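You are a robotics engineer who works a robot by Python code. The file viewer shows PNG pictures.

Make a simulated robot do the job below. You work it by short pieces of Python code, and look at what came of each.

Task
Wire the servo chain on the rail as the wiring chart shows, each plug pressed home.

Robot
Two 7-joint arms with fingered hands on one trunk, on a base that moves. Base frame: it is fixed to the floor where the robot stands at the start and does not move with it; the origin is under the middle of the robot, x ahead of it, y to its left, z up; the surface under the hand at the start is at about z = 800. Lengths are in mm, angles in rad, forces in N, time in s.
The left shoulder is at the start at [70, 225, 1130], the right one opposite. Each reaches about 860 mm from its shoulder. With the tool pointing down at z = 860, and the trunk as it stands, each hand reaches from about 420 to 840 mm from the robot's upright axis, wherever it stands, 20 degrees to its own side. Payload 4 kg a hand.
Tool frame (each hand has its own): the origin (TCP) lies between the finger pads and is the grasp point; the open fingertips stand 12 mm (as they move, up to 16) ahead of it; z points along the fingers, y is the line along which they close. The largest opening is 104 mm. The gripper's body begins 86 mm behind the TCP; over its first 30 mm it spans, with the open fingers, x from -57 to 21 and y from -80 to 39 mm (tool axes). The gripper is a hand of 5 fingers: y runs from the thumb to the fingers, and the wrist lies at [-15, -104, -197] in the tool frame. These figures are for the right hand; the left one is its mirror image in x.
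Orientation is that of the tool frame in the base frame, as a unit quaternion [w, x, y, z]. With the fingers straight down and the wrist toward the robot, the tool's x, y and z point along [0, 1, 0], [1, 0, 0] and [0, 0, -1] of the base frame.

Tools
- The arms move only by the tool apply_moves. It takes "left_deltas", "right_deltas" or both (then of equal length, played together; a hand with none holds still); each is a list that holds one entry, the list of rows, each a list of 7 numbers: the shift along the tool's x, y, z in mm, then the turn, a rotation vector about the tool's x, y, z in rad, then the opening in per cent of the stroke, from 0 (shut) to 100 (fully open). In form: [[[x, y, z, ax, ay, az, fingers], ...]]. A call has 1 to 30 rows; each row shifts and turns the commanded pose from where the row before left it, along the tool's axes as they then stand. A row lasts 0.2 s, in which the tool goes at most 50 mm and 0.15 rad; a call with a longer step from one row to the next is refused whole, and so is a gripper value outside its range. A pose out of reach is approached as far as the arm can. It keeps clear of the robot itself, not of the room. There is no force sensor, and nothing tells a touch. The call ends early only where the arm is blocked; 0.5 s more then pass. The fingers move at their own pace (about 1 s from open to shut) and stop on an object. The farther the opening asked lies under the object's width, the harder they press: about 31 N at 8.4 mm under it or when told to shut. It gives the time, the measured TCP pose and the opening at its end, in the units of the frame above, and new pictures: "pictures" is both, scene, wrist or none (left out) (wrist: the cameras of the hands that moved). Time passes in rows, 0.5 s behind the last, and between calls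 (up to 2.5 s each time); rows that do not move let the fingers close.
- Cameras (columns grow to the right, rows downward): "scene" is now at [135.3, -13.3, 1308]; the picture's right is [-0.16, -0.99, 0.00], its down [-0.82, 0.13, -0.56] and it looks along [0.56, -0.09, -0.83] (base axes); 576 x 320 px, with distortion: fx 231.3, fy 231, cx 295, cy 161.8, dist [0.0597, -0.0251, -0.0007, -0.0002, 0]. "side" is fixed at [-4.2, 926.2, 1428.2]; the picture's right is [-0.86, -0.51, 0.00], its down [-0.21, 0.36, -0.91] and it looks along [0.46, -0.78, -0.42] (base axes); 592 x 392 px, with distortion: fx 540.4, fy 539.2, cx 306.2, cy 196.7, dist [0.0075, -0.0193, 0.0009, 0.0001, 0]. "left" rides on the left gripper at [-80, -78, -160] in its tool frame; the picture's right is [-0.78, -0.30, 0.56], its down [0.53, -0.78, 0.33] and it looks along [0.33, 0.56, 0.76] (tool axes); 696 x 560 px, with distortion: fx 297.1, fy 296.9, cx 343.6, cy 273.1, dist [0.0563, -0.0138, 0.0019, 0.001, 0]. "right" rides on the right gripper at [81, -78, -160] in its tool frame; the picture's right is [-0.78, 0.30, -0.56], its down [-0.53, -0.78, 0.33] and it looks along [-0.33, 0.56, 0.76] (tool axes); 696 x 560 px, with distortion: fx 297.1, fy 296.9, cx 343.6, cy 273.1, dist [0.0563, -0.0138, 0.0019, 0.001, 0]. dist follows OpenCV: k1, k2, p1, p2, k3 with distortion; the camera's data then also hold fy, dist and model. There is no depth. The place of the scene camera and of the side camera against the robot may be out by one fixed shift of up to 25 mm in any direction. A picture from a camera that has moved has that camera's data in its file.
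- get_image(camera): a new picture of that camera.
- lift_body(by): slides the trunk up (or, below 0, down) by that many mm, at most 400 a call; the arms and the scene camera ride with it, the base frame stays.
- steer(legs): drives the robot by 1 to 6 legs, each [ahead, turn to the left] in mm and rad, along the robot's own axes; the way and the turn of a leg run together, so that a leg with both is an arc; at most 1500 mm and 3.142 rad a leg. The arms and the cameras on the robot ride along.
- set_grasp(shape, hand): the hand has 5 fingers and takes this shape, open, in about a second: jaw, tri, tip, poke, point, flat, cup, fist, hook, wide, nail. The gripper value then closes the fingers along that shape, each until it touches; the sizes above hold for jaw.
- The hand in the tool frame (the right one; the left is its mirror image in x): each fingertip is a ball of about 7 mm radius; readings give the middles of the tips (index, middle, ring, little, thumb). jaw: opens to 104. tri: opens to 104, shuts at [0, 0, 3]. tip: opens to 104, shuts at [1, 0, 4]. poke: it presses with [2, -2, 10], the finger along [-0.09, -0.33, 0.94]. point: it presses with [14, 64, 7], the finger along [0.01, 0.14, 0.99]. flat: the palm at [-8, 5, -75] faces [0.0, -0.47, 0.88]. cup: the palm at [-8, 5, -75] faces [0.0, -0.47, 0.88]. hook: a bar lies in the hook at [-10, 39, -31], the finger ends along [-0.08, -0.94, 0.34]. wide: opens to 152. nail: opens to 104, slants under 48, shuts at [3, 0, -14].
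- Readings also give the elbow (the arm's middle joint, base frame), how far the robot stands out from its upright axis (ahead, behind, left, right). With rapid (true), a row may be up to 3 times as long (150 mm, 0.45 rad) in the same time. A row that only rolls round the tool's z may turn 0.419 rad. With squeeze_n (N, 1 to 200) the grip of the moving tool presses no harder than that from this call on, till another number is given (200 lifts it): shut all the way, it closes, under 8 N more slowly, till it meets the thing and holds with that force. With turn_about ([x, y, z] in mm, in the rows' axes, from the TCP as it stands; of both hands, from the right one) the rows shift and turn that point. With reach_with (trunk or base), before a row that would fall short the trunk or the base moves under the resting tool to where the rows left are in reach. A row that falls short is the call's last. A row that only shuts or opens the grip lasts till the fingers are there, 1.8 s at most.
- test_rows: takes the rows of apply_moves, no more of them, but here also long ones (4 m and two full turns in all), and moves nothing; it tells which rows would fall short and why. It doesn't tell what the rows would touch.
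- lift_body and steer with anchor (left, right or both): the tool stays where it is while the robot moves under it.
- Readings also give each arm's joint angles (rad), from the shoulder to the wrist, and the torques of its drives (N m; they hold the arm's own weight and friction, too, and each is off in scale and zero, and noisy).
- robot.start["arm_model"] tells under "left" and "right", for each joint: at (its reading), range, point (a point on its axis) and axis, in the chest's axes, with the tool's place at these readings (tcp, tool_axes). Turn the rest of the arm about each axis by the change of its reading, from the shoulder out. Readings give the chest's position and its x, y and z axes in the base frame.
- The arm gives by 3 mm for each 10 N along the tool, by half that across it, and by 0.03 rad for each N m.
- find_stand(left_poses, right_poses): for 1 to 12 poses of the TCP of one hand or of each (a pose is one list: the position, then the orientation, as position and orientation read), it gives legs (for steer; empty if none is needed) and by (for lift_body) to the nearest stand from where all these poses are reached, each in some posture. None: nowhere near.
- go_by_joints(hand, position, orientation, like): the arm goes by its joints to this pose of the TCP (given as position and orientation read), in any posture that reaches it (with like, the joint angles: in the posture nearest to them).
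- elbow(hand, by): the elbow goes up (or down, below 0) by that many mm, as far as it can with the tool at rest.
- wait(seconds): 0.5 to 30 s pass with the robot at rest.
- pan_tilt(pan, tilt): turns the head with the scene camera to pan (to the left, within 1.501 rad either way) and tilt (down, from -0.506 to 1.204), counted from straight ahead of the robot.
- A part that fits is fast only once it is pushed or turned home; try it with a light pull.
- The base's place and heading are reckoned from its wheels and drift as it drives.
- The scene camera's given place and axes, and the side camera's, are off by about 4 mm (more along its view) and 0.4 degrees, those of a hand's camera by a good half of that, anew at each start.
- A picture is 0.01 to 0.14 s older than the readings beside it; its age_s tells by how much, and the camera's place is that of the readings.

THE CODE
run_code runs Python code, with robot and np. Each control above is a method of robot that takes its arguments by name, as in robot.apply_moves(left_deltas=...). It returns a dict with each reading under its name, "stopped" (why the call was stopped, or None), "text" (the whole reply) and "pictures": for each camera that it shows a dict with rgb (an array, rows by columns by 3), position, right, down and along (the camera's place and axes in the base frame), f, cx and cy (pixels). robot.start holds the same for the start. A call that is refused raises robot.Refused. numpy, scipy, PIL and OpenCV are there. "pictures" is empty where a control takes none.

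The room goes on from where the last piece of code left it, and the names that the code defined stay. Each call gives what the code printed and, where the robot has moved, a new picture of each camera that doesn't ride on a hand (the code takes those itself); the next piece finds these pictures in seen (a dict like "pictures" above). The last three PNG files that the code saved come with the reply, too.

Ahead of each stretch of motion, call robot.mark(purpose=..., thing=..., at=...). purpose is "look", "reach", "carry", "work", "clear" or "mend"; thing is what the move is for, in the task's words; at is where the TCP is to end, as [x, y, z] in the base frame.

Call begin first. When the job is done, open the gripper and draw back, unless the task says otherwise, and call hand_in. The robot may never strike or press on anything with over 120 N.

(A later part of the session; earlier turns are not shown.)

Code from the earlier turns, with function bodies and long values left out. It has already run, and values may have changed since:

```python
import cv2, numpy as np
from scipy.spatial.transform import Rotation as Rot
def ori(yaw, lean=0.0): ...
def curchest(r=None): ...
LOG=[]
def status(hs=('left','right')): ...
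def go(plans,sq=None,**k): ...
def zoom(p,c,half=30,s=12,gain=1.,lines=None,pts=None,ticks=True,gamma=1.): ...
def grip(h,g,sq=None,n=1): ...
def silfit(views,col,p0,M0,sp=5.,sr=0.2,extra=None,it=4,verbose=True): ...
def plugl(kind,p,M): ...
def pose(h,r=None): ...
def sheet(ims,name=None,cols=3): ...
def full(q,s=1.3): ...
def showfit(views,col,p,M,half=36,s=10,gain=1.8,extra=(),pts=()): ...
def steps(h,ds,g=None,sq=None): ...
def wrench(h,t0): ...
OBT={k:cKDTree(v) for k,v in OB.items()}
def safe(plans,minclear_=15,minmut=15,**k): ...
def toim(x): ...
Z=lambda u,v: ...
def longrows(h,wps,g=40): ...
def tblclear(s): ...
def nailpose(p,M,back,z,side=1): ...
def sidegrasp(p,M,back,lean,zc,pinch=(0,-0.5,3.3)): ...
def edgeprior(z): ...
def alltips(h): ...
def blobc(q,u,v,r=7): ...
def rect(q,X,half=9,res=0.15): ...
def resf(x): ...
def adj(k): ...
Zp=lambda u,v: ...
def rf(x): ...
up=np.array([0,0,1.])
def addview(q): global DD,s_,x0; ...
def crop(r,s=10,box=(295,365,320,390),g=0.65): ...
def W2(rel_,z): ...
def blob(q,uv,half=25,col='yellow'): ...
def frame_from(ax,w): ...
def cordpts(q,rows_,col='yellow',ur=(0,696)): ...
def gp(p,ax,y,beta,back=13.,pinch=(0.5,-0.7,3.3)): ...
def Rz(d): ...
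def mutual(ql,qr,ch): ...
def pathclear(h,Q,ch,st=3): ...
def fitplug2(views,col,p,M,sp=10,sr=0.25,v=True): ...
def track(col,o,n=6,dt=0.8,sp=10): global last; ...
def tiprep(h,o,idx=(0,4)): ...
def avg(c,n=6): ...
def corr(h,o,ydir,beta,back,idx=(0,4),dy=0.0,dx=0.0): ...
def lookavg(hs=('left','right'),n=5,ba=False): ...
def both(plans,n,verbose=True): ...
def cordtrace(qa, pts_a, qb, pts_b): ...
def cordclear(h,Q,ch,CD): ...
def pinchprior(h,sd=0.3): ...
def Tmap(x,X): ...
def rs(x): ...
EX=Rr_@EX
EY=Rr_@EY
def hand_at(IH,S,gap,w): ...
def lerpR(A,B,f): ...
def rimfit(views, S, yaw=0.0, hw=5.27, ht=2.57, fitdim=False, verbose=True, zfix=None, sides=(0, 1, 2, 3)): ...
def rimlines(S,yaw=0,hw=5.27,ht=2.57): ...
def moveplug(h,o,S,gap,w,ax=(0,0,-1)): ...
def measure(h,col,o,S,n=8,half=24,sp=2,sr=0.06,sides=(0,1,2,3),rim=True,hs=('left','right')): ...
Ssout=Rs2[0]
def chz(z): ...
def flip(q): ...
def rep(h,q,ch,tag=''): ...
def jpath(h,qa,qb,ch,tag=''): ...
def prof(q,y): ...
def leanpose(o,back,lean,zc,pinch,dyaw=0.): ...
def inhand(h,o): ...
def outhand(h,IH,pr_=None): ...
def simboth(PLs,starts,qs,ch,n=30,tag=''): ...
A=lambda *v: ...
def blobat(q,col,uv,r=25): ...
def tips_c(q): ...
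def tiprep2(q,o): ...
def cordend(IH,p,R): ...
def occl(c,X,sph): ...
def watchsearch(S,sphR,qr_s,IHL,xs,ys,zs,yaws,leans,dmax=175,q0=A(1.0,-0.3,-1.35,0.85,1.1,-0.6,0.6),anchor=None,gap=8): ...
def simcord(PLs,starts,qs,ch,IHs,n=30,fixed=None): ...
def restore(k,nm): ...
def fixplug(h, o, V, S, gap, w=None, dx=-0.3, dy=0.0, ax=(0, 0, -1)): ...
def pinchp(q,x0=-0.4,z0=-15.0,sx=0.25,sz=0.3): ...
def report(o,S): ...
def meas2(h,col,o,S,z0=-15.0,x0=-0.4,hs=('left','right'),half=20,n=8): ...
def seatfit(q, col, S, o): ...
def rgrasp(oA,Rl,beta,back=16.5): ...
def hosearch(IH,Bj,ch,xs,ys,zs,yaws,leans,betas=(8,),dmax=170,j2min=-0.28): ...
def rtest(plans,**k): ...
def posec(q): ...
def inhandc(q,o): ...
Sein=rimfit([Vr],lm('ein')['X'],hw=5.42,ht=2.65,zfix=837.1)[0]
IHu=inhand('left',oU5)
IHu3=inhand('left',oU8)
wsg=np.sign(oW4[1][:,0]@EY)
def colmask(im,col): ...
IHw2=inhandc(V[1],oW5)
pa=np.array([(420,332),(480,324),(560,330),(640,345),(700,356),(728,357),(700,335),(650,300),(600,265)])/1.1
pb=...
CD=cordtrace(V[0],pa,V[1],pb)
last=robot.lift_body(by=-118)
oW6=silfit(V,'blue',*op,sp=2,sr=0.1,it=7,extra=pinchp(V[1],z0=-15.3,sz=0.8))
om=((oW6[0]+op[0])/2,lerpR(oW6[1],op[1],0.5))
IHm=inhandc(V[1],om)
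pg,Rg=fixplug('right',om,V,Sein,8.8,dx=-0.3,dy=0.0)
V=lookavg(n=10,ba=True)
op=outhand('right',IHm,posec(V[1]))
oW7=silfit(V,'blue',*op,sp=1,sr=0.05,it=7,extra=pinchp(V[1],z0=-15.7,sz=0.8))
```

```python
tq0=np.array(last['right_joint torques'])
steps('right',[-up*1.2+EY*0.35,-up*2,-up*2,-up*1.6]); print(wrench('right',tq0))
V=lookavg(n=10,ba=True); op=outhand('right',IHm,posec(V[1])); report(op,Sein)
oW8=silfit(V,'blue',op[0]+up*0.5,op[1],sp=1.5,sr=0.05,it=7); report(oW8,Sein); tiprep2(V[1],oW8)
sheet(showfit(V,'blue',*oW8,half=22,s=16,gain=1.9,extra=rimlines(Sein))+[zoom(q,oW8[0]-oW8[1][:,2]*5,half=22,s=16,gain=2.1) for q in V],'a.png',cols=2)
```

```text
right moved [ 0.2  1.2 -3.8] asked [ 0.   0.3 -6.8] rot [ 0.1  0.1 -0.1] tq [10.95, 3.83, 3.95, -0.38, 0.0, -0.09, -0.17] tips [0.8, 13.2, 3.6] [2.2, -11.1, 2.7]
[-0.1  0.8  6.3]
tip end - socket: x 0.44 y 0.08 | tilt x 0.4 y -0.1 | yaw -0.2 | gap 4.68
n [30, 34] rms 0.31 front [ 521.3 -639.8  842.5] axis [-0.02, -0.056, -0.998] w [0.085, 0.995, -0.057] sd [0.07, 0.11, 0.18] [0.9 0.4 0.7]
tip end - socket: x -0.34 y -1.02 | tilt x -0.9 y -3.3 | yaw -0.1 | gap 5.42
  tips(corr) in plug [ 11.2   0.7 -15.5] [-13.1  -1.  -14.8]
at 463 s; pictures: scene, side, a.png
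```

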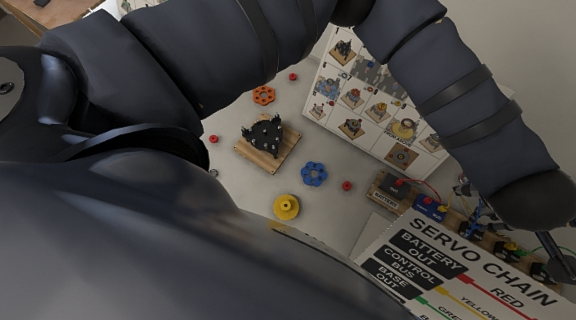

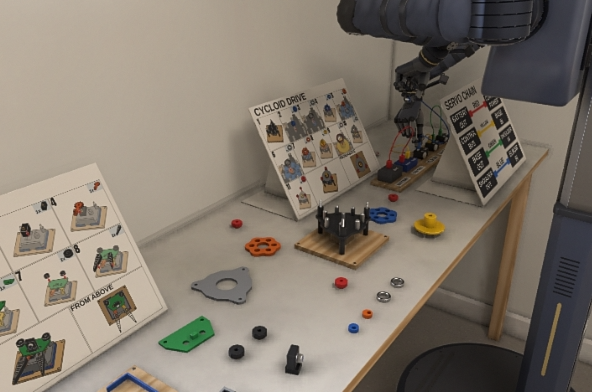

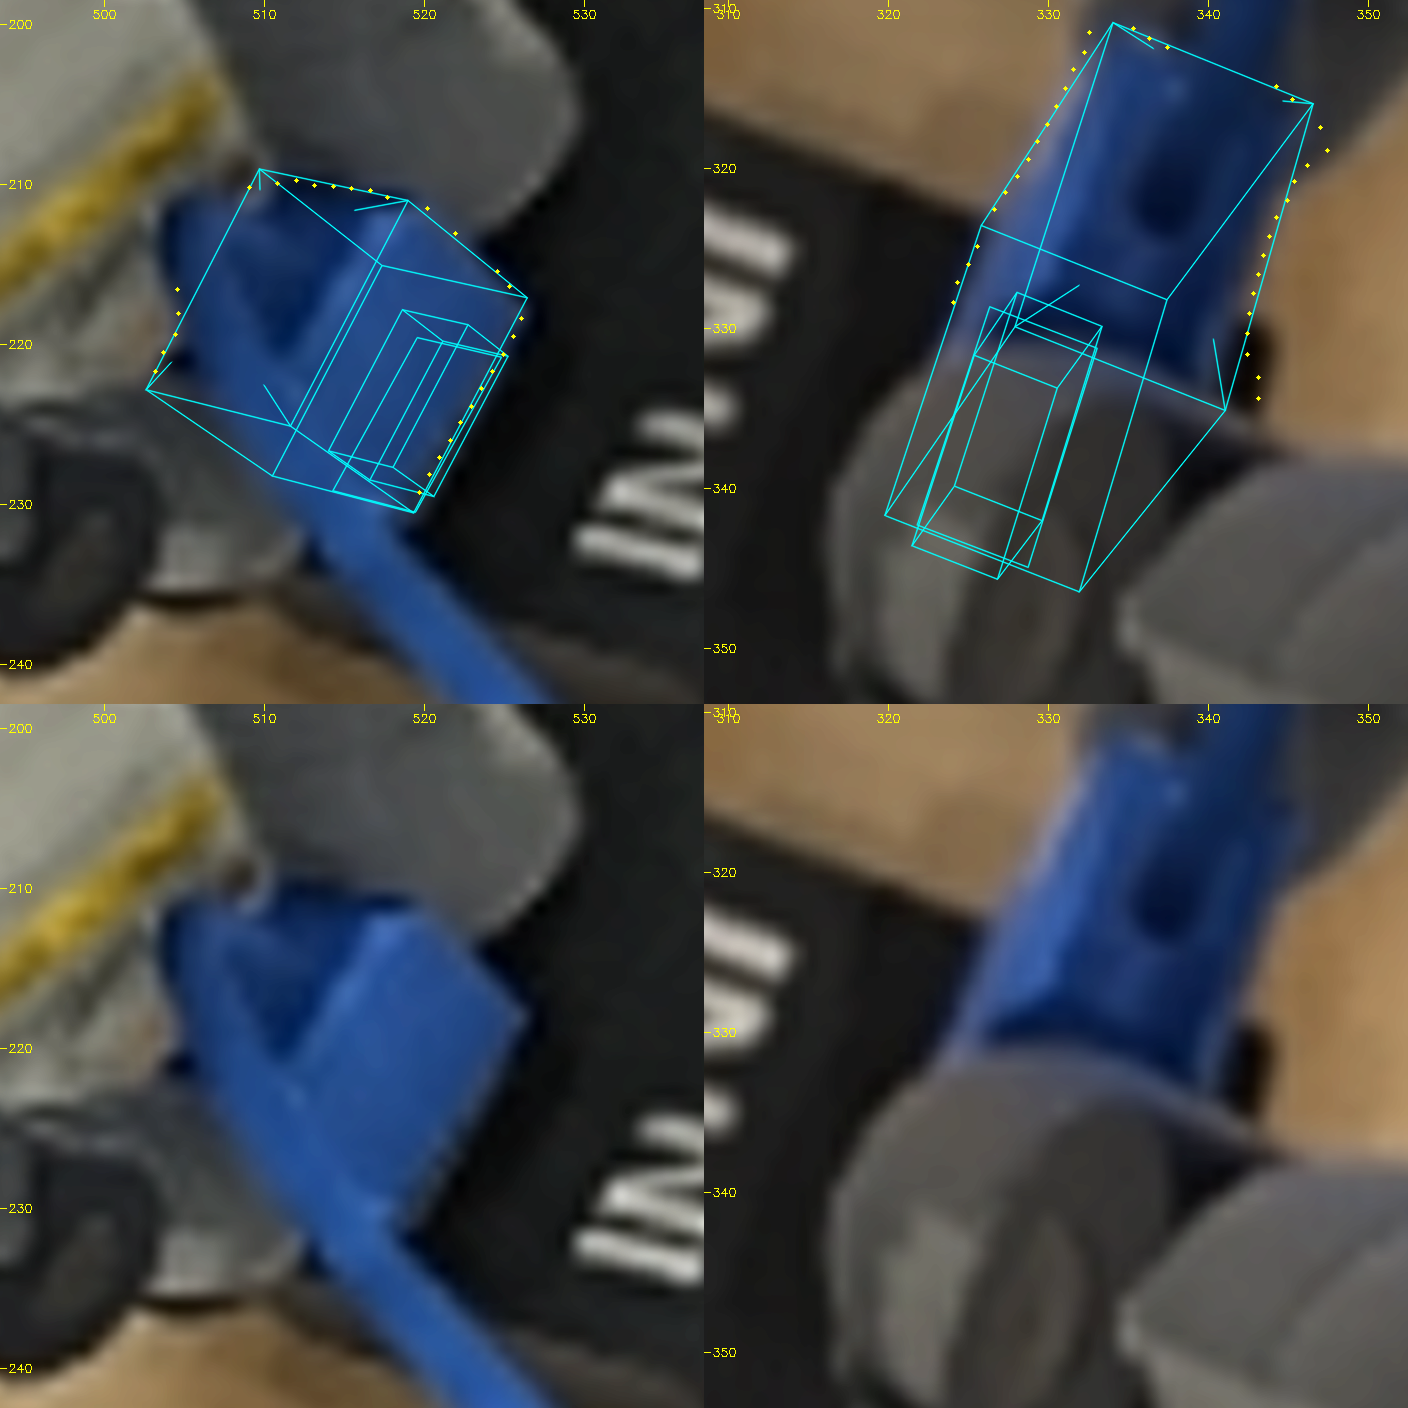

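```python
def refit_lum(V,o,col='blue',sp=1.0,sr=0.03):
    return silfit(V,col,o[0],o[1],sp=sp,sr=sr,it=7)
for sr in (0.01,0.02):
    o_=silfit(V,'blue',op[0]+up*0.7,op[1],sp=1.5,sr=sr,it=7); report(o_,Sein)
oc=(Sein+up*5.4-EX*0.35,frame_from([0,0,-1],EY*wsg))
sheet([zoom(V[0],Sein+up*10,half=16,s=24,gain=2.6,gamma=0.8,lines=plugl('jst',*o)) for o in (oW8,oc)]+[zoom(V[0],Sein+up*10,half=16,s=24,gain=2.6,gamma=0.8)],'a.png',cols=3)
sheet([zoom(V[1],Sein+up*14,half=22,s=17,gain=2.2,gamma=0.8,lines=plugl('jst',*o)) for o in (oW8,oc)],'b.png',cols=2)
```

```text
n [31, 34] rms 0.32 front [ 521.4 -639.1  842.5] axis [-0.009, -0.012, -1.0] w [0.089, 0.996, -0.013] sd [0.06, 0.1, 0.18] [0.5 0.3 0.5]
tip end - socket: x -0.22 y -0.06 | tilt x -0.4 y -0.7 | yaw -0.3 | gap 5.37
n [31, 34] rms 0.31 front [ 521.3 -639.5  842.6] axis [-0.015, -0.033, -0.999] w [0.091, 0.995, -0.035] sd [0.07, 0.1, 0.18] [0.7 0.3 0.6]
tip end - socket: x -0.33 y -0.56 | tilt x -0.7 y -2.0 | yaw -0.5 | gap 5.45
at 463 s; pictures: b.png
```

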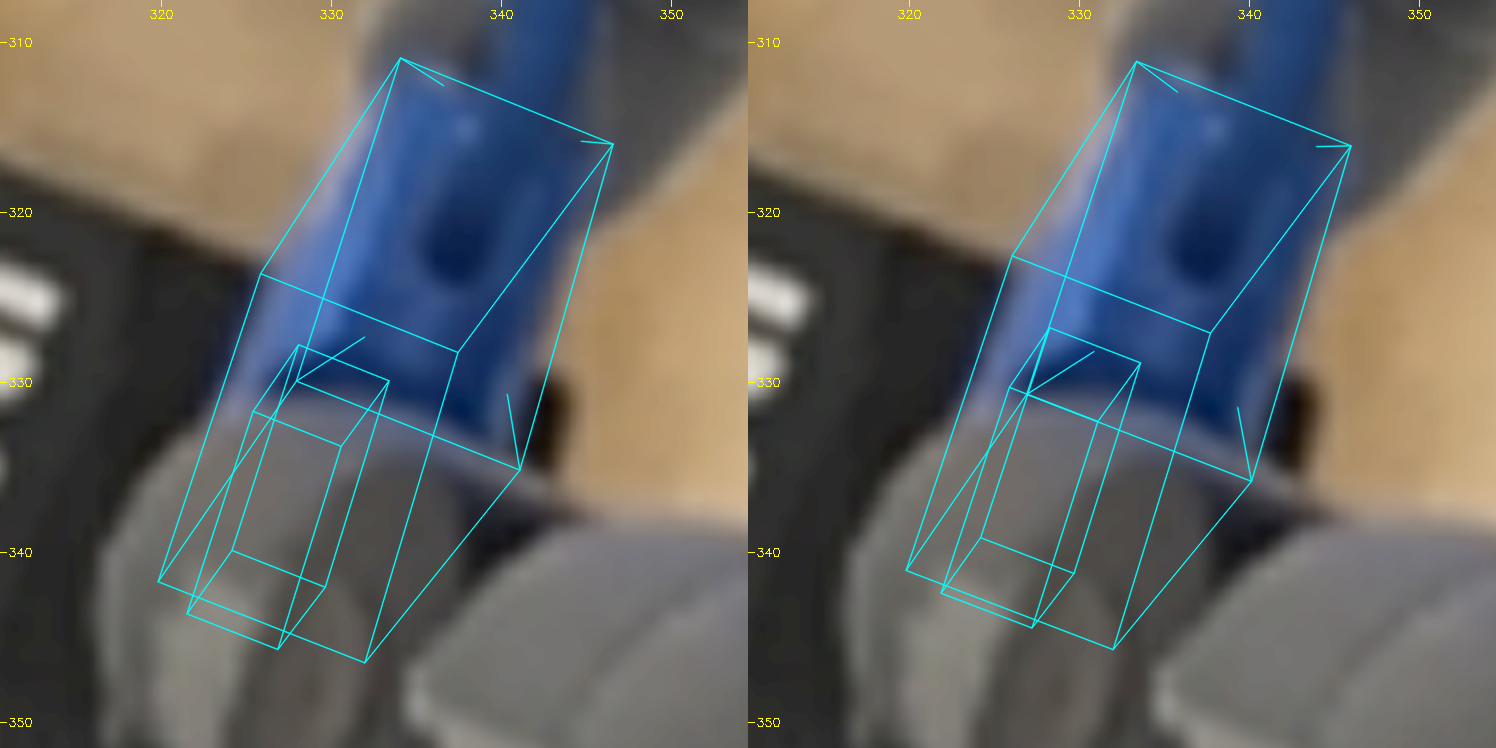

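```python
steps('right',[-up*1.0,-up*2,-up*2,-up*1.5],sq=11); print(wrench('right',tq0))
V=lookavg(n=10,ba=True); op=outhand('right',IHm,posec(V[1])); report(op,Sein)
oW9=silfit(V,'blue',op[0]+up*1.3,op[1],sp=1.5,sr=0.02,it=7); report(oW9,Sein); tiprep2(V[1],oW9)
sheet(showfit(V,'blue',*oW9,half=22,s=16,gain=1.9,extra=rimlines(Sein))+[zoom(q,oW9[0]-oW9[1][:,2]*5,half=22,s=16,gain=2.1) for q in V],'a.png',cols=2)
```

```text
right moved [ 0.5  0.1 -5.6] asked [ 0.   0.  -6.5] rot [-0.1 -0.1  0.1] tq [10.38, 3.1, 3.46, -0.11, 0.05, -0.16, -0.18] tips [2.2, 12.9, 3.7] [2.5, -10.4, 3.4]
[ 0.1 -0.5  8.1]
tip end - socket: x 0.91 y 0.89 | tilt x 0.4 y -0.0 | yaw -0.1 | gap -1.21
n [31, 27] rms 0.35 front [ 521.3 -638.4  837.3] axis [-0.031, -0.019, -0.999] w [0.08, 0.997, -0.022] sd [0.08, 0.12, 0.2] [0.8 0.4 0.7]
tip end - socket: x -0.55 y 0.61 | tilt x -1.7 y -1.3 | yaw 0.2 | gap 0.21
  tips(corr) in plug [ 10.8  -0.2 -14.8] [-12.4  -1.1 -14. ]
at 464 s; pictures: scene, side, a.png
```

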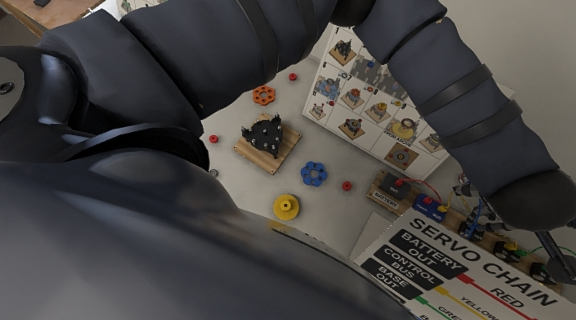

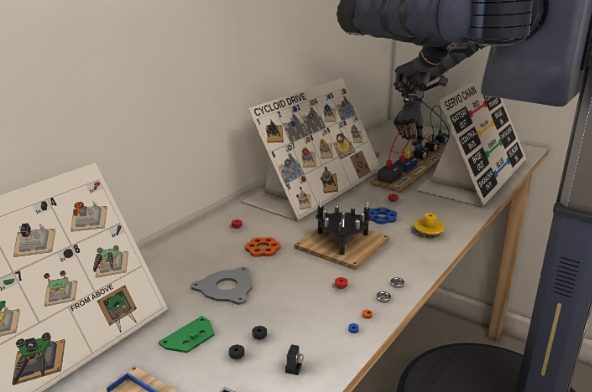

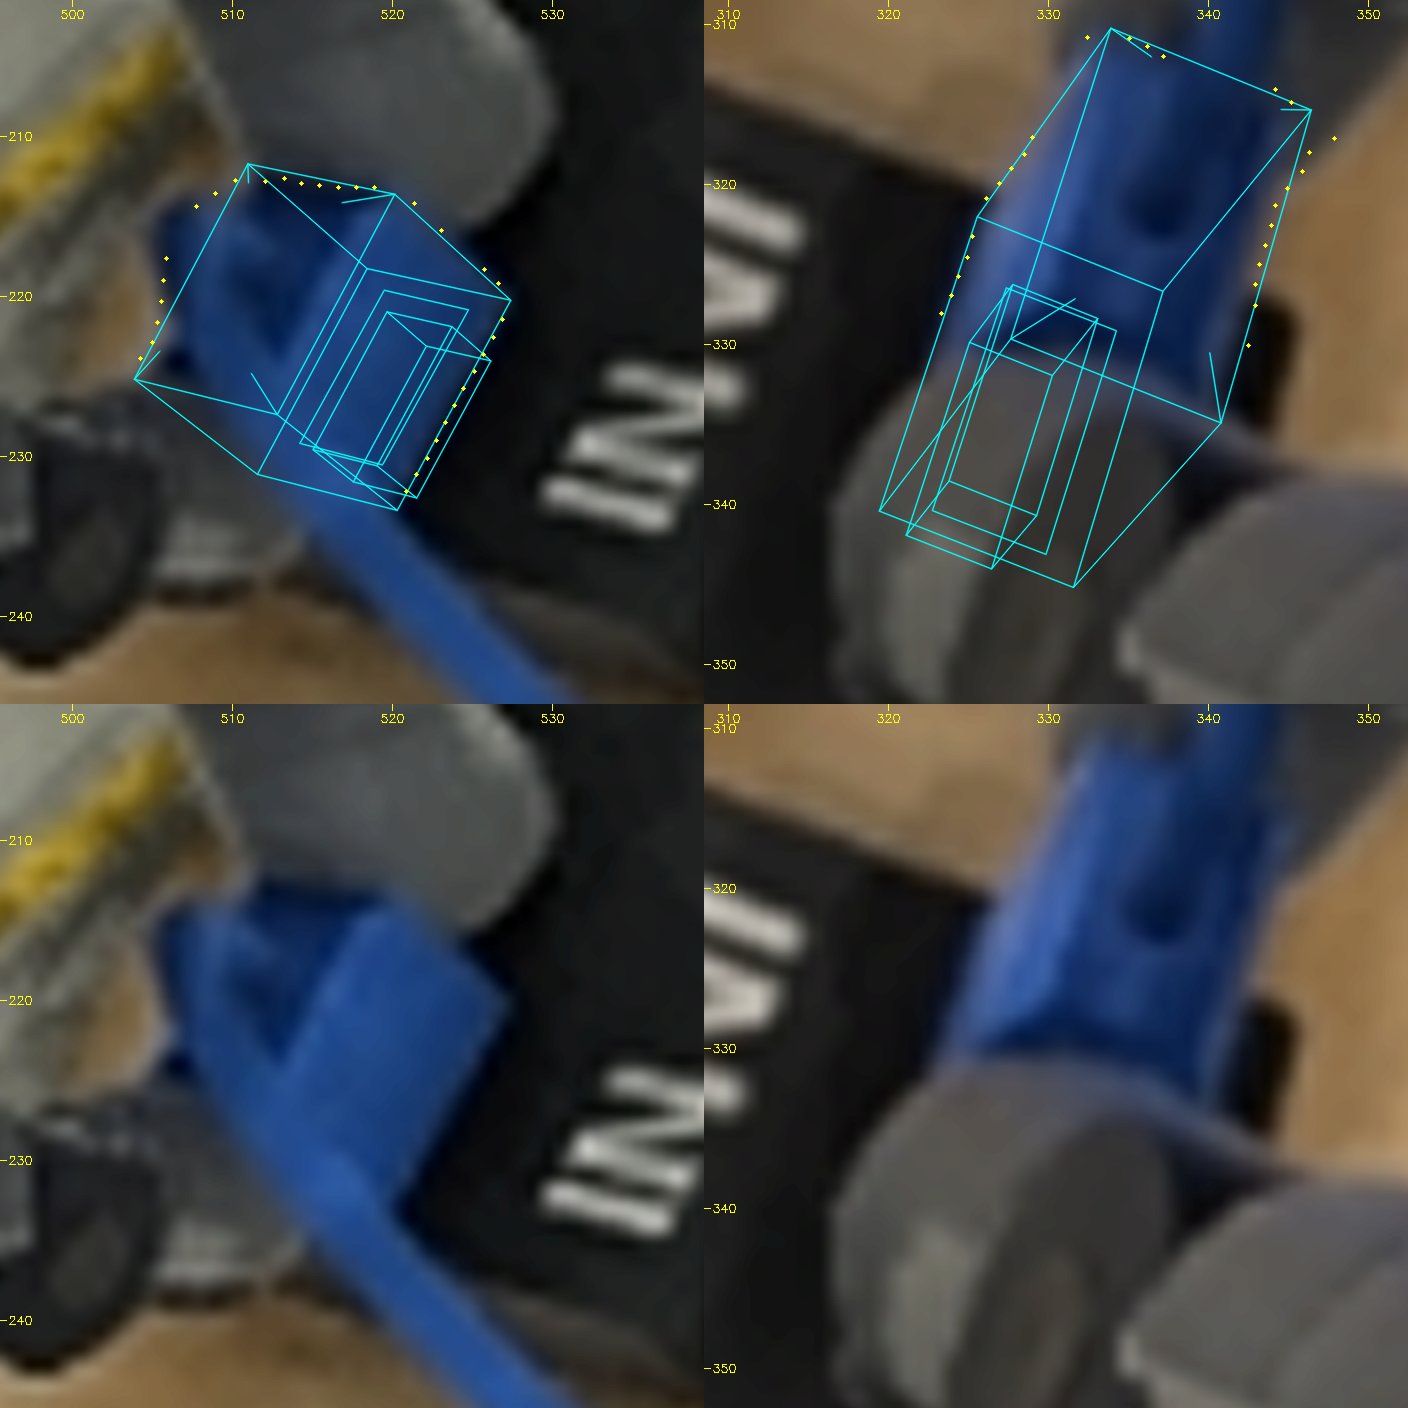

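```python
steps('right',[-up*2-EX*0.7-EY*0.4,-up*2,-up*1.7],sq=12); print(wrench('right',tq0))
V=lookavg(n=8,ba=True); o_=silfit(V,'blue',*oW9,sp=1.5,sr=0.02,it=7); report(o_,Sein); tiprep2(V[1],o_)
steps('right',[up*3,up*3,up*3,up*2]); print(wrench('right',tq0))
V=lookavg(n=10,ba=True); o_=silfit(V,'blue',*o_,sp=1.5,sr=0.02,it=7); report(o_,Sein); tiprep2(V[1],o_); seatfit(V[1],'blue',Sein,o_)
oU9=silfit([V[0]],'blue',*outhand('left',IHu3,posec(V[0])),sp=2,sr=0.25,it=6); tiprep2(V[0],oU9); IHu4=inhandc(V[0],oU9); print(IHu4[0],np.degrees(Rot.from_matrix(IHu4[1]@IHu[1].T).as_rotvec()),last['left_opening'])
sheet(showfit(V,'blue',*o_,half=22,s=16,gain=1.9,extra=rimlines(Sein)),'a.png',cols=2)
sheet([full(V[0],1.1),full(V[1],1.1)],'b.png',cols=2)
```

```text
right moved [ 0.8 -0.8 -2.7] asked [-0.7 -0.3 -5.7] rot [ 0.1 -0.1 -0.2] tq [7.48, 3.43, 1.53, -0.74, -0.72, -0.87, -0.32] tips [1.9, 12.7, 3.3] [2.3, -11.5, 3.1]
[ 0.6  0.2 15.4]
n [30, 33] rms 0.29 front [ 521.2 -638.9  837.3] axis [-0.047, -0.023, -0.999] w [0.079, 0.996, -0.027] sd [0.07, 0.1, 0.21] [0.7 0.3 0.7]
tip end - socket: x -0.70 y 0.03 | tilt x -2.6 y -1.6 | yaw 0.2 | gap 0.16
  tips(corr) in plug [ 11.1   0.6 -13.3] [-13.   -0.5 -12.2]
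right moved [-2.3 -0.6  2.8] asked [ 0.  0. 11.] rot [-0.2  0.1  0. ] tq [14.43, 5.37, 5.08, 0.56, 0.54, 0.82, 0.12] tips [2.2, 13.0, 4.6] [0.0, -10.9, 3.1]
[ 2.   2.7 -4.8]
n [32, 29] rms 0.34 front [ 521.  -639.1  836.9] axis [-0.011, -0.028, -1.0] w [0.065, 0.997, -0.029] sd [0.07, 0.1, 0.21] [0.7 0.3 0.6]
tip end - socket: x -0.65 y -0.20 | tilt x -0.5 y -1.7 | yaw 1.0 | gap -0.16
  tips(corr) in plug [ 11.1  -0.9 -14.9] [-12.9   0.6 -14.3]
tip end - socket: x -0.44 y -0.02 | tilt x 0.4 y -0.5 | yaw 2.3 | gap 0.18
n [47] rms 0.2 front [ 521.2 -502.7 1031.4] axis [0.586, 0.805, 0.091] w [-0.81, 0.586, 0.035] sd [0.63, 0.23, 0.65] [1.7 1.2 1.1]
  tips(corr) in plug [-11.    4.   -8.7] [13.3  4.2 -8. ]
[ 4.7 -0.4 -9.4] [-1.2  5.8  2.1] 9.8
at 466 s; pictures: scene, side, a.png, b.png
```

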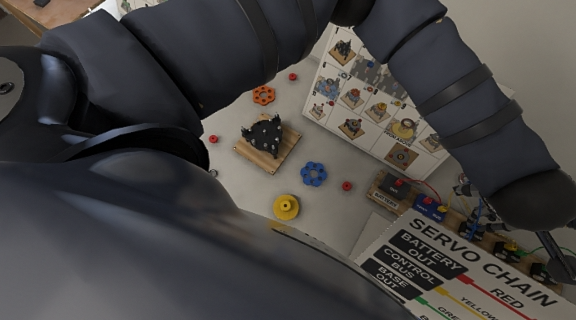

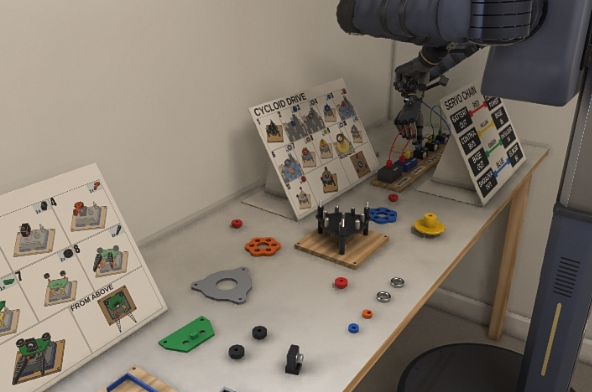

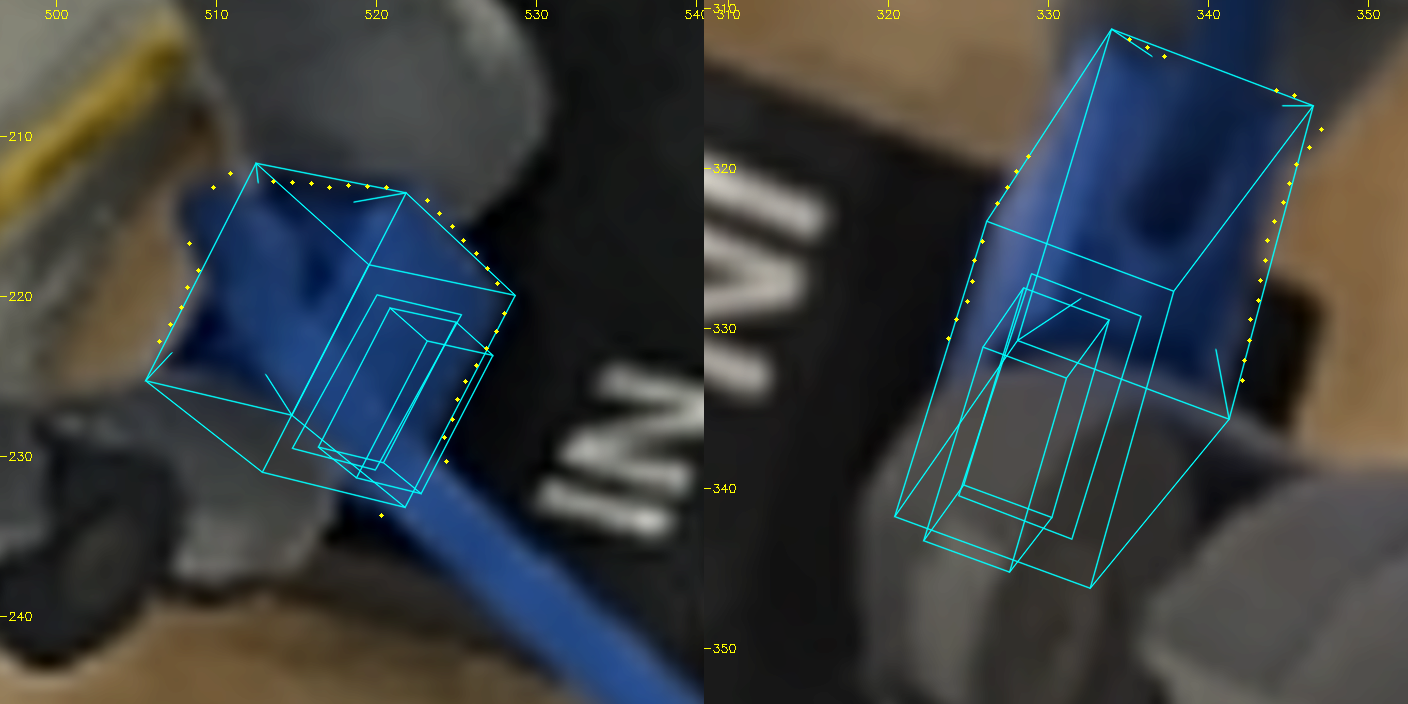

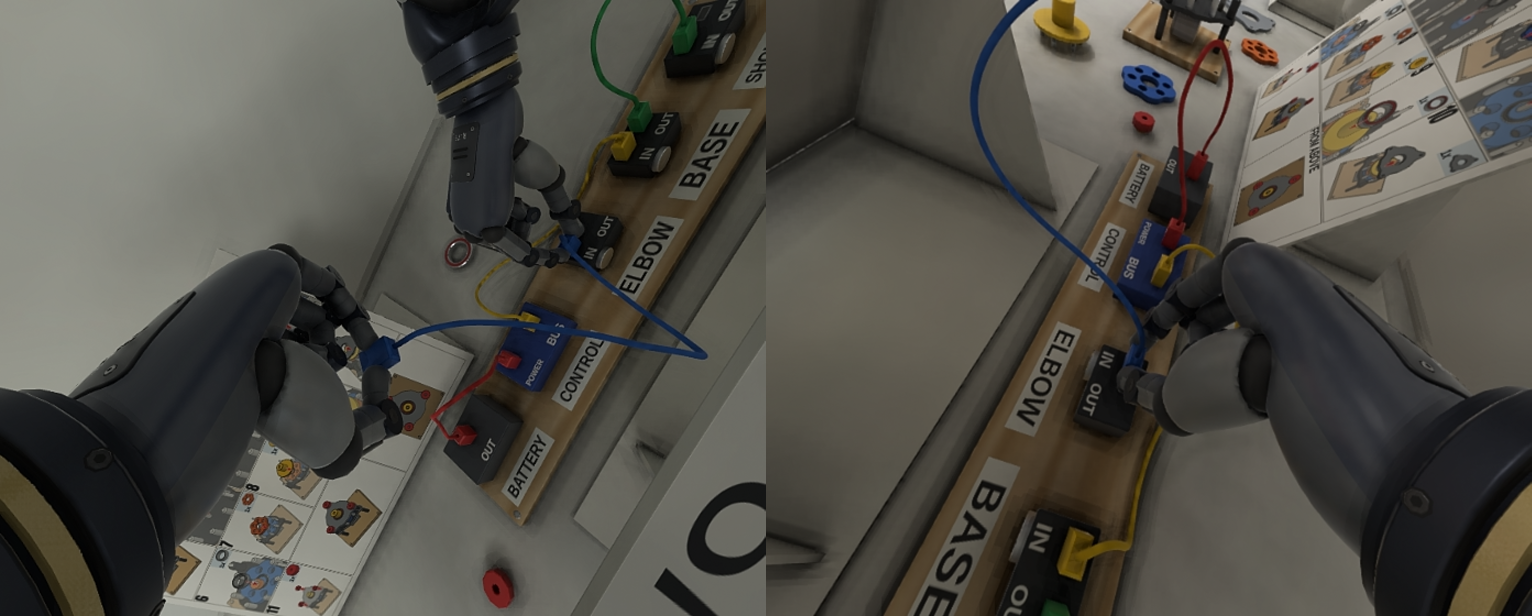

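```python
ch0=curchest(); ql0=np.array(last['left_joint angles']); qr0=np.array(last['right_joint angles']); Bj=Sein+up*38
res=hosearch(IHu4,Bj,ch0,(520,550,580),(-540,-570,-600),(1060,1090),(-60,-45,-30),(60,75),betas=(4,),dmax=262,j2min=-0.25)
res=[r for r in res if r['d']>225]
res.sort(key=lambda r:-min(r['cl'],r['cr'][0],50)+0.3*r['dirB'][0])
for r in res[:14]: print(r)
```

```text
{'p': (520, -540, 1060), 'yaw': -30, 'lean': 60, 'b': 4, 'd': 241, 'cl': 93, 'cr': (69, 'wallR'), 'dirB': [-49.0, -155.0, 177.0], 'ql': [1.11, 0.34, -1.6, 1.8, 0.8, -0.36, 1.57], 'qr': [1.41, 1.52, -1.8, 2.34, -1.54, 0.26, 2.71]}
{'p': (550, -540, 1060), 'yaw': -45, 'lean': 60, 'b': 4, 'd': 242, 'cl': 77, 'cr': (67, 'chart'), 'dirB': [-48.0, -160.0, 175.0], 'ql': [1.14, 0.27, -1.52, 1.49, 1.99, -0.5, 0.3], 'qr': [-0.07, 0.81, 0.0, 2.39, -2.14, 0.99, 3.0]}
{'p': (520, -540, 1060), 'yaw': -30, 'lean': 75, 'b': 4, 'd': 244, 'cl': 77, 'cr': (93, 'wallR'), 'dirB': [-44.0, -114.0, 211.0], 'ql': [1.07, 0.36, -1.67, 1.71, 0.86, -0.02, 1.62], 'qr': [0.39, 1.2, -0.49, 2.35, -1.85, 0.96, 3.0]}
{'p': (520, -540, 1060), 'yaw': -45, 'lean': 75, 'b': 4, 'd': 243, 'cl': 80, 'cr': (44, 'chart'), 'dirB': [-62.0, -96.0, 215.0], 'ql': [0.87, 0.26, -1.3, 1.49, 2.09, -0.57, 0.15], 'qr': [0.13, 0.52, 0.01, 2.45, -2.27, 1.62, 2.98]}
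{'p': (520, -570, 1060), 'yaw': -45, 'lean': 75, 'b': 4, 'd': 232, 'cl': 81, 'cr': (61, 'chart'), 'dirB': [-38.0, -78.0, 215.0], 'ql': [0.88, 0.17, -1.31, 1.41, 2.07, -0.57, 0.16], 'qr': [0.07, 0.67, 0.07, 2.41, -2.14, 1.5, 2.97]}
{'p': (520, -570, 1060), 'yaw': -30, 'lean': 60, 'b': 4, 'd': 230, 'cl': 94, 'cr': (67, 'wallR'), 'dirB': [-30.0, -133.0, 186.0], 'ql': [1.1, 0.25, -1.58, 1.72, 0.8, -0.38, 1.57], 'qr': [1.35, 1.58, -1.73, 2.28, -1.15, 0.31, 2.31]}
{'p': (520, -570, 1090), 'yaw': -30, 'lean': 60, 'b': 4, 'd': 259, 'cl': 110, 'cr': (67, 'wallR'), 'dirB': [-28.0, -145.0, 213.0], 'ql': [1.13, 0.26, -1.53, 1.77, 0.85, -0.45, 1.55], 'qr': [1.42, 1.61, -1.69, 2.31, -1.18, 0.38, 2.41]}
{'p': (580, -540, 1060), 'yaw': -45, 'lean': 60, 'b': 4, 'd': 247, 'cl': 51, 'cr': (49, 'chart'), 'dirB': [-31.0, -181.0, 165.0], 'ql': [1.12, 0.23, -1.45, 1.37, 2.05, -0.59, 0.19], 'qr': [0.06, 0.78, -0.08, 2.3, -2.14, 1.02, 2.99]}
{'p': (520, -570, 1060), 'yaw': -30, 'lean': 75, 'b': 4, 'd': 232, 'cl': 78, 'cr': (72, 'wallR'), 'dirB': [-26.0, -90.0, 212.0], 'ql': [1.06, 0.27, -1.64, 1.64, 0.86, -0.05, 1.61], 'qr': [1.64, 1.45, -1.87, 2.31, -1.65, 0.6, 2.93]}
{'p': (550, -540, 1060), 'yaw': -30, 'lean': 60, 'b': 4, 'd': 242, 'cl': 90, 'cr': (73, 'wallR'), 'dirB': [-25.0, -171.0, 169.0], 'ql': [1.2, 0.33, -1.65, 1.71, 1.0, -0.27, 1.44], 'qr': [1.51, 1.43, -1.87, 2.25, -1.47, 0.26, 2.68]}
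{'p': (520, -570, 1090), 'yaw': -30, 'lean': 75, 'b': 4, 'd': 261, 'cl': 107, 'cr': (71, 'wallR'), 'dirB': [-23.0, -95.0, 242.0], 'ql': [1.08, 0.28, -1.59, 1.7, 0.9, -0.12, 1.59], 'qr': [1.69, 1.46, -1.81, 2.33, -1.57, 0.68, 2.92]}
{'p': (550, -540, 1060), 'yaw': -30, 'lean': 75, 'b': 4, 'd': 245, 'cl': 81, 'cr': (93, 'wallR'), 'dirB': [-20.0, -132.0, 206.0], 'ql': [1.24, 0.32, -1.84, 1.61, 1.07, 0.14, 1.55], 'qr': [0.69, 1.21, -0.8, 2.25, -1.81, 0.89, 3.0]}
{'p': (520, -600, 1090), 'yaw': -60, 'lean': 75, 'b': 4, 'd': 254, 'cl': 66, 'cr': (117, 'chart'), 'dirB': [-17.0, -55.0, 247.0], 'ql': [0.99, -0.05, -1.25, 1.06, 2.23, -0.93, -0.02], 'qr': [-0.39, 2.57, -0.18, 2.48, -0.43, -0.43, 2.52]}
{'p': (520, -600, 1090), 'yaw': -45, 'lean': 60, 'b': 4, 'd': 253, 'cl': 115, 'cr': (75, 'wallR'), 'dirB': [-16.0, -116.0, 225.0], 'ql': [1.21, 0.12, -1.55, 1.48, 1.81, -0.43, 0.58], 'qr': [2.32, 1.82, -2.51, 2.4, -1.78, 0.51, 3.0]}
at 466 s; pictures: none, as the robot has not moved
```

```python
res=hosearch(IHu4,Bj,ch0,(540,570,600),(-540,-570,-600),(1020,1050),(-40,-25,-12),(65,80,88),betas=(2,),dmax=262,j2min=-0.25)
res=[r for r in res if r['d']>205 and r['qr'][5]>0.6 and r['qr'][6]<2.5 and r['qr'][3]<2.25 and r['qr'][1]<1.5]
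res.sort(key=lambda r:-min(r['cl'],r['cr'][0],45)+0.3*r['dirB'][0])
for r in res[:14]: print(r)
```

```text
{'p': (540, -570, 1050), 'yaw': -12, 'lean': 65, 'b': 2, 'd': 222, 'cl': 69, 'cr': (76, 'wallR'), 'dirB': [2.0, -133.0, 178.0], 'ql': [0.88, 0.25, -1.47, 1.8, 0.12, -0.58, 2.14], 'qr': [1.41, 1.39, -1.71, 2.03, -0.83, 0.67, 1.92]}
{'p': (540, -570, 1050), 'yaw': -12, 'lean': 80, 'b': 2, 'd': 224, 'cl': 64, 'cr': (87, 'wallR'), 'dirB': [5.0, -91.0, 205.0], 'ql': [0.65, 0.25, -1.32, 1.71, -0.05, -0.29, 2.21], 'qr': [1.63, 1.28, -1.84, 2.09, -1.24, 0.77, 2.39]}
{'p': (540, -600, 1050), 'yaw': -12, 'lean': 65, 'b': 2, 'd': 215, 'cl': 62, 'cr': (74, 'wallR'), 'dirB': [12.0, -106.0, 187.0], 'ql': [0.88, 0.16, -1.47, 1.72, 0.12, -0.59, 2.13], 'qr': [1.4, 1.43, -1.69, 1.97, -0.76, 0.75, 1.82]}
{'p': (540, -600, 1050), 'yaw': -12, 'lean': 80, 'b': 2, 'd': 216, 'cl': 58, 'cr': (81, 'wallR'), 'dirB': [15.0, -63.0, 206.0], 'ql': [0.65, 0.15, -1.31, 1.63, -0.05, -0.3, 2.2], 'qr': [1.61, 1.34, -1.82, 2.04, -1.17, 0.82, 2.27]}
{'p': (540, -600, 1050), 'yaw': -12, 'lean': 88, 'b': 2, 'd': 216, 'cl': 52, 'cr': (89, 'wallR'), 'dirB': [16.0, -38.0, 212.0], 'ql': [0.53, 0.12, -1.21, 1.56, -0.11, -0.13, 2.2], 'qr': [1.7, 1.26, -1.88, 2.07, -1.32, 0.89, 2.45]}
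{'p': (570, -540, 1050), 'yaw': -12, 'lean': 65, 'b': 2, 'd': 237, 'cl': 82, 'cr': (89, 'wallR'), 'dirB': [20.0, -169.0, 165.0], 'ql': [0.91, 0.34, -1.45, 1.79, 0.23, -0.5, 2.07], 'qr': [1.44, 1.26, -1.72, 1.98, -0.89, 0.62, 2.02]}
{'p': (570, -540, 1020), 'yaw': -12, 'lean': 80, 'b': 2, 'd': 215, 'cl': 50, 'cr': (87, 'red'), 'dirB': [22.0, -128.0, 172.0], 'ql': [0.64, 0.31, -1.29, 1.62, 0.04, -0.14, 2.13], 'qr': [1.61, 1.12, -1.91, 2.0, -1.28, 0.66, 2.44]}
{'p': (570, -540, 1050), 'yaw': -12, 'lean': 80, 'b': 2, 'd': 241, 'cl': 74, 'cr': (105, 'wallR'), 'dirB': [23.0, -129.0, 202.0], 'ql': [0.69, 0.33, -1.3, 1.7, 0.09, -0.21, 2.13], 'qr': [1.66, 1.14, -1.87, 2.02, -1.26, 0.72, 2.47]}
{'p': (570, -570, 1050), 'yaw': -12, 'lean': 65, 'b': 2, 'd': 226, 'cl': 80, 'cr': (84, 'wallR'), 'dirB': [30.0, -142.0, 174.0], 'ql': [0.91, 0.24, -1.44, 1.72, 0.22, -0.51, 2.06], 'qr': [1.42, 1.31, -1.7, 1.93, -0.81, 0.69, 1.92]}
{'p': (570, -570, 1050), 'yaw': -12, 'lean': 80, 'b': 2, 'd': 229, 'cl': 71, 'cr': (96, 'wallR'), 'dirB': [33.0, -101.0, 203.0], 'ql': [0.7, 0.24, -1.3, 1.63, 0.08, -0.23, 2.13], 'qr': [1.64, 1.2, -1.84, 1.98, -1.19, 0.78, 2.35]}
{'p': (570, -600, 1050), 'yaw': -12, 'lean': 65, 'b': 2, 'd': 219, 'cl': 80, 'cr': (80, 'wallR'), 'dirB': [40.0, -115.0, 182.0], 'ql': [0.91, 0.15, -1.44, 1.63, 0.22, -0.52, 2.05], 'qr': [1.41, 1.35, -1.68, 1.87, -0.75, 0.77, 1.82]}
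{'p': (570, -600, 1050), 'yaw': -12, 'lean': 80, 'b': 2, 'd': 221, 'cl': 72, 'cr': (90, 'wallR'), 'dirB': [43.0, -73.0, 204.0], 'ql': [0.7, 0.15, -1.3, 1.55, 0.07, -0.23, 2.12], 'qr': [1.62, 1.25, -1.82, 1.94, -1.12, 0.83, 2.23]}
{'p': (570, -600, 1050), 'yaw': -12, 'lean': 88, 'b': 2, 'd': 221, 'cl': 54, 'cr': (99, 'wallR'), 'dirB': [44.0, -48.0, 211.0], 'ql': [0.6, 0.11, -1.21, 1.48, 0.03, -0.07, 2.11], 'qr': [1.7, 1.18, -1.88, 1.96, -1.27, 0.89, 2.41]}
{'p': (600, -540, 1050), 'yaw': -12, 'lean': 65, 'b': 2, 'd': 245, 'cl': 56, 'cr': (96, 'cyc'), 'dirB': [48.0, -178.0, 161.0], 'ql': [0.95, 0.33, -1.44, 1.7, 0.34, -0.43, 1.99], 'qr': [1.44, 1.18, -1.71, 1.88, -0.85, 0.65, 2.0]}
at 466 s; pictures: none, as the robot has not moved
```

```python
st={h:pose(h) for h in ('left','right')}; qs={h:np.array(last[h+'_joint angles']) for h in st}
LP=(A(538,-572,1078),ori(-17,68)); oA_=outhand('left',IHu4,LP); pgA,RgA=rgrasp(oA_,LP[1],3)
pr,Rr=st['right']
pre=pgA+RgA@A(15,-22,-52)
P9={'left':[(A(521,-510,1030),ori(-29,-2),0),(A(526,-535,1052),ori(-25,25),0),(A(534,-560,1070),ori(-20,52),0),(LP[0],LP[1],0)],
    'right':[(pr+A(4,-2,36),Rr,24),(A(548,-685,975),ori(90,-12),26),(A(545,-675,1095),lerpR(Rr,RgA,0.6),26),(pre,RgA,26)]}
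s,q=simcord(P9,st,qs,ch0,{'left':IHu4},n=30,fixed=Bj); print(rtest(P9),pre)
s,q=simcord({'right':[(pgA+RgA@A(35,-3,-25),RgA,26),(pgA,RgA,26)]},s,q,ch0,{'left':IHu4},n=10,fixed=Bj)
IHrA=(RgA.T@(oA_[0]-pgA),RgA.T@oA_[1])
sgA=1 if hand_at(IHrA,Ssout,12,EY)[1][0,1]<0 else -1
hb,Rb=hand_at(IHrA,Ssout,12,EY*sgA)
P10={'left':[(LP[0]-LP[1][:,2]*45,LP[1],30),(A(530,-520,1090),ori(-25,45),30),(A(510,-560,1040),ori(-40,20),30),(A(500,-620,1010),ori(-40,20),30)],
    'right':[(A(560,-640,1080),lerpR(RgA,Rb,0.15),0),(A(575,-760,1010),lerpR(RgA,Rb,0.55),0),(A(550,-842,930),Rb,0),(hb,Rb,0)]}
s,q=simcord(P10,s,q,ch0,{'right':IHrA},n=30,fixed=Bj)
```

```text
ikerr 0.0001 mutual [114, 110, 101, 97, 98, 100, 99, 91, 83, 79, 80, 81, 76, 59, 50] 
 cord [188, 193, 198, 203, 208, 213, 217, 222, 227, 231, 235, 239, 242, 245, 248] 249
   left (63, 'chart', 0) mg 0.25 [0.87, 0.25, -1.38, 1.8, 0.37, -0.5, 1.89]
   right (59, 'chart', 0) mg 0.32 [1.62, 1.58, -1.67, 2.19, -0.97, 0.81, 2.22]
every row is in reach [ 509.  -590.6 1139.8]
ikerr 0.0000 mutual [44, 27, 15, 5, -1] 
 cord [249, 249, 249, 249, 249] 249
   right (68, 'wallR', 0) mg 0.25 [1.54, 1.43, -1.73, 2.13, -1.04, 0.66, 2.22]
ikerr 0.0002 mutual [3, 22, 64, 92, 120, 147, 170, 184, 196, 196, 178, 163, 151, 141, 129] 
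 cord [249, 234, 225, 218, 212, 207, 205, 204, 206, 211, 217, 222, 222, 218, 207] 205
   left (81, 'chart', 29) mg 0.25 [1.38, -0.15, -1.79, 1.52, 0.86, -0.83, 1.4]
   right (57, 'wallR', 29) mg 0.15 [1.24, 0.94, -1.92, 0.99, -1.33, 1.6, -0.02]
at 466 s; pictures: scene, side
```

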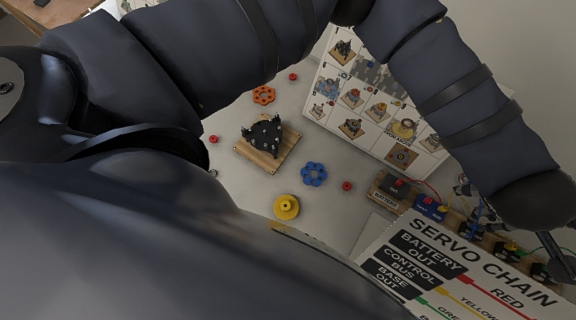

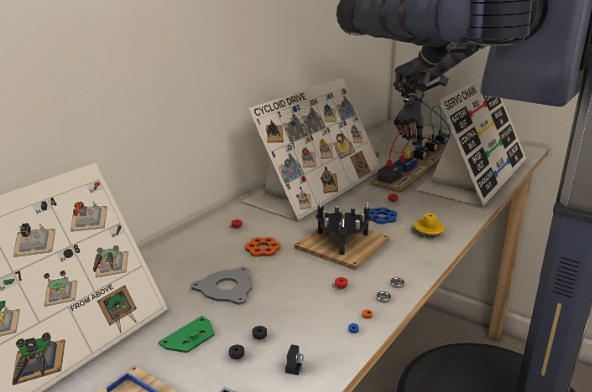

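```python
import inspect
print(pose('right'),pose('left'))
print(P9)
print(P10)
print(pre,pgA,RgA,LP)
```

```text
occl (c, X, sph)
(array([ 523. , -641.8,  854.4]), array([[-0.9,  0.1, -0.3],
       [ 0.1,  1. ,  0.1],
       [ 0.3,  0. , -0.9]])) (array([ 520.6, -504.5, 1021.2]), array([[ 0.6,  0.8,  0.1],
       [ 0.8, -0.6,  0.2],
       [ 0.2,  0. , -1. ]]))
{'left': [(array([ 521., -510., 1030.]), array([[ 0.6,  0.8,  0. ],
       [ 0.8, -0.6,  0. ],
       [ 0. ,  0. , -1. ]]), 0), (array([ 526., -535., 1052.]), array([[ 0.4,  0.9, -0.2],
       [ 0.8, -0.5, -0.4],
       [-0.4,  0. , -0.9]]), 0), (array([ 534., -560., 1070.]), array([[ 0.3,  0.9, -0.3],
       [ 0.6, -0.4, -0.7],
       [-0.8,  0. , -0.6]]), 0), (array([ 538., -572., 1078.]), array([[ 0.1,  0.9, -0.3],
       [ 0.3, -0.4, -0.9],
       [-0.9,  0. , -0.4]]), 0)], 'right': [(array([ 527. , -643.8,  890.4]), array([[-0.9,  0.1, -0.3],
       [ 0.1,  1. ,  0.1],
       [ 0.3,  0. , -0.9]]), 24), (array([ 548., -685.,  975.]), array([[-1. ,  0.1, -0.2],
       [ 0.1,  1. ,  0. ],
       [ 0.2,  0. , -1. ]]), 26), (array([ 545., -675., 1095.]), array([[-1. ,  0.3, -0. ],
       [ 0.3,  0.9,  0.2],
       [ 0.1,  0.2, -1. ]]), 26), (array([ 509. , -590.6, 1139.8]), array([[-0.9,  0.4,  0.2],
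       [ 0.4,  0.9,  0.2],
       [-0.1,  0.3, -1. ]]), 26)]}
{'left': [(array([ 553.5, -533.3, 1094.9]), array([[ 0.1,  0.9, -0.3],
       [ 0.3, -0.4, -0.9],
       [-0.9,  0. , -0.4]]), 30), (array([ 530., -520., 1090.]), array([[ 0.4,  0.9, -0.4],
       [ 0.6, -0.5, -0.6],
       [-0.7,  0. , -0.7]]), 30), (array([ 510., -560., 1040.]), array([[ 0.7,  0.7, -0.2],
       [ 0.7, -0.7, -0.2],
       [-0.3,  0. , -0.9]]), 30), (array([ 500., -620., 1010.]), array([[ 0.7,  0.7, -0.2],
       [ 0.7, -0.7, -0.2],
       [-0.3,  0. , -0.9]]), 30)], 'right': [(array([ 560., -640., 1080.]), array([[-1. ,  0.1,  0.1],
       [ 0.1,  1. ,  0.2],
       [-0.1,  0.2, -1. ]]), 0), (array([ 575., -760., 1010.]), array([[-0.8, -0.6,  0. ],
       [-0.6,  0.8,  0.2],
       [-0.1,  0.1, -1. ]]), 0), (array([ 550., -842.,  930.]), array([[-0.1, -1. ,  0. ],
       [-1. ,  0.1,  0.1],
       [-0.1,  0. , -1. ]]), 0), (array([ 504.2, -843. ,  868.9]), array([[-0.1, -1. ,  0. ],
       [-1. ,  0.1,  0.1],
       [-0.1,  0. , -1. ]]), 0)]}
[ 509.  -590.6 1139.8] [ 539.7 -566.3 1096.4] [[-0.9  0.4  0.2]
 [ 0.4  0.9  0.2]
 [-0.1  0.3 -1. ]] (array([ 538., -572., 1078.]), array([[ 0.1,  0.9, -0.3],
       [ 0.3, -0.4, -0.9],
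       [-0.9,  0. , -0.4]]))
at 466 s; pictures: none, as the robot has not moved
```

```python
robot.mark(purpose='clear',thing='blue plug in ELBOW IN',at=[527,-644,890])
steps('right',[-up*2.5]); grip('right',24)
Rr=pose('right')[1]
P9['right'][0]=(pose('right')[0]+A(4,-2,36),Rr,24)
robot.mark(purpose='reach',thing='other blue plug (hand-over from the left hand)',at=[float(v) for v in pre])
r=safe(P9,speed=0.5)
status()
V=lookavg(ba=True)
o=silfit(V,'blue',*outhand('left',IHu4))
sheet([full(V[0]),full(V[1])],cols=2)
sheet(showfit(V,'blue',*o),cols=2)
```

```text
right moved [ 0.1  0.1 -0.4] asked [ 0.   0.  -2.5] rot [ 0. -0.  0.] tq [12.78, 3.98, 5.22, 0.08, 0.52, 0.51, -0.05] tips [2.2, 13.0, 4.6] [0.0, -10.9, 3.1]
right opening 25.4 [0.6, 19.7, 3.4] [-0.5, -20.1, 2.7] [523.8, -640.8, 854.6]
rows 25 ikerr 0.0002 mutual 44
  left clear (63, 'chart', 0) low 1010 q [0.87, 0.25, -1.38, 1.8, 0.37, -0.5, 1.89] elbow [ 482.3  -50.  1111.2]
  right clear (59, 'chart', 0) low 844 q [1.62, 1.58, -1.67, 2.19, -0.97, 0.81, 2.22] elbow [ 170.3 -867.7 1316.4]
left err [ 1.3  0.7 -0.2] [-0.02, 0.03, -0.25]
right err [-0.  -0.2 -2. ] [0.2, 0.13, -0.06]
left [537.9, -571.9, 1078.4] open 9.8 q [0.761, 0.227, -1.255, 1.794, 0.489, -0.546, 1.66] elb [460.3, -56.1, 1086.8]
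right [508.8, -589.6, 1138.8] open 25.8 q [1.545, 1.573, -1.593, 2.185, -0.96, 0.808, 2.218] elb [168.2, -868.6, 1314.0]
left [537.9, -571.9, 1078.4] open 9.8 q [0.761, 0.227, -1.255, 1.794, 0.489, -0.546, 1.66] elb [460.3, -56.1, 1086.8]
right [508.8, -589.6, 1138.8] open 25.8 q [1.545, 1.573, -1.593, 2.185, -0.96, 0.808, 2.218] elb [168.2, -868.6, 1314.0]
n [46, 41] rms 0.21 front [ 541.6 -561.3 1077.6] axis [0.134, 0.258, -0.957] w [-0.903, 0.429, -0.011] sd [0.06, 0.05, 0.06] [0.5 0.5 0.7]
at 473 s; pictures: scene, side, v163.png, v164.png
```

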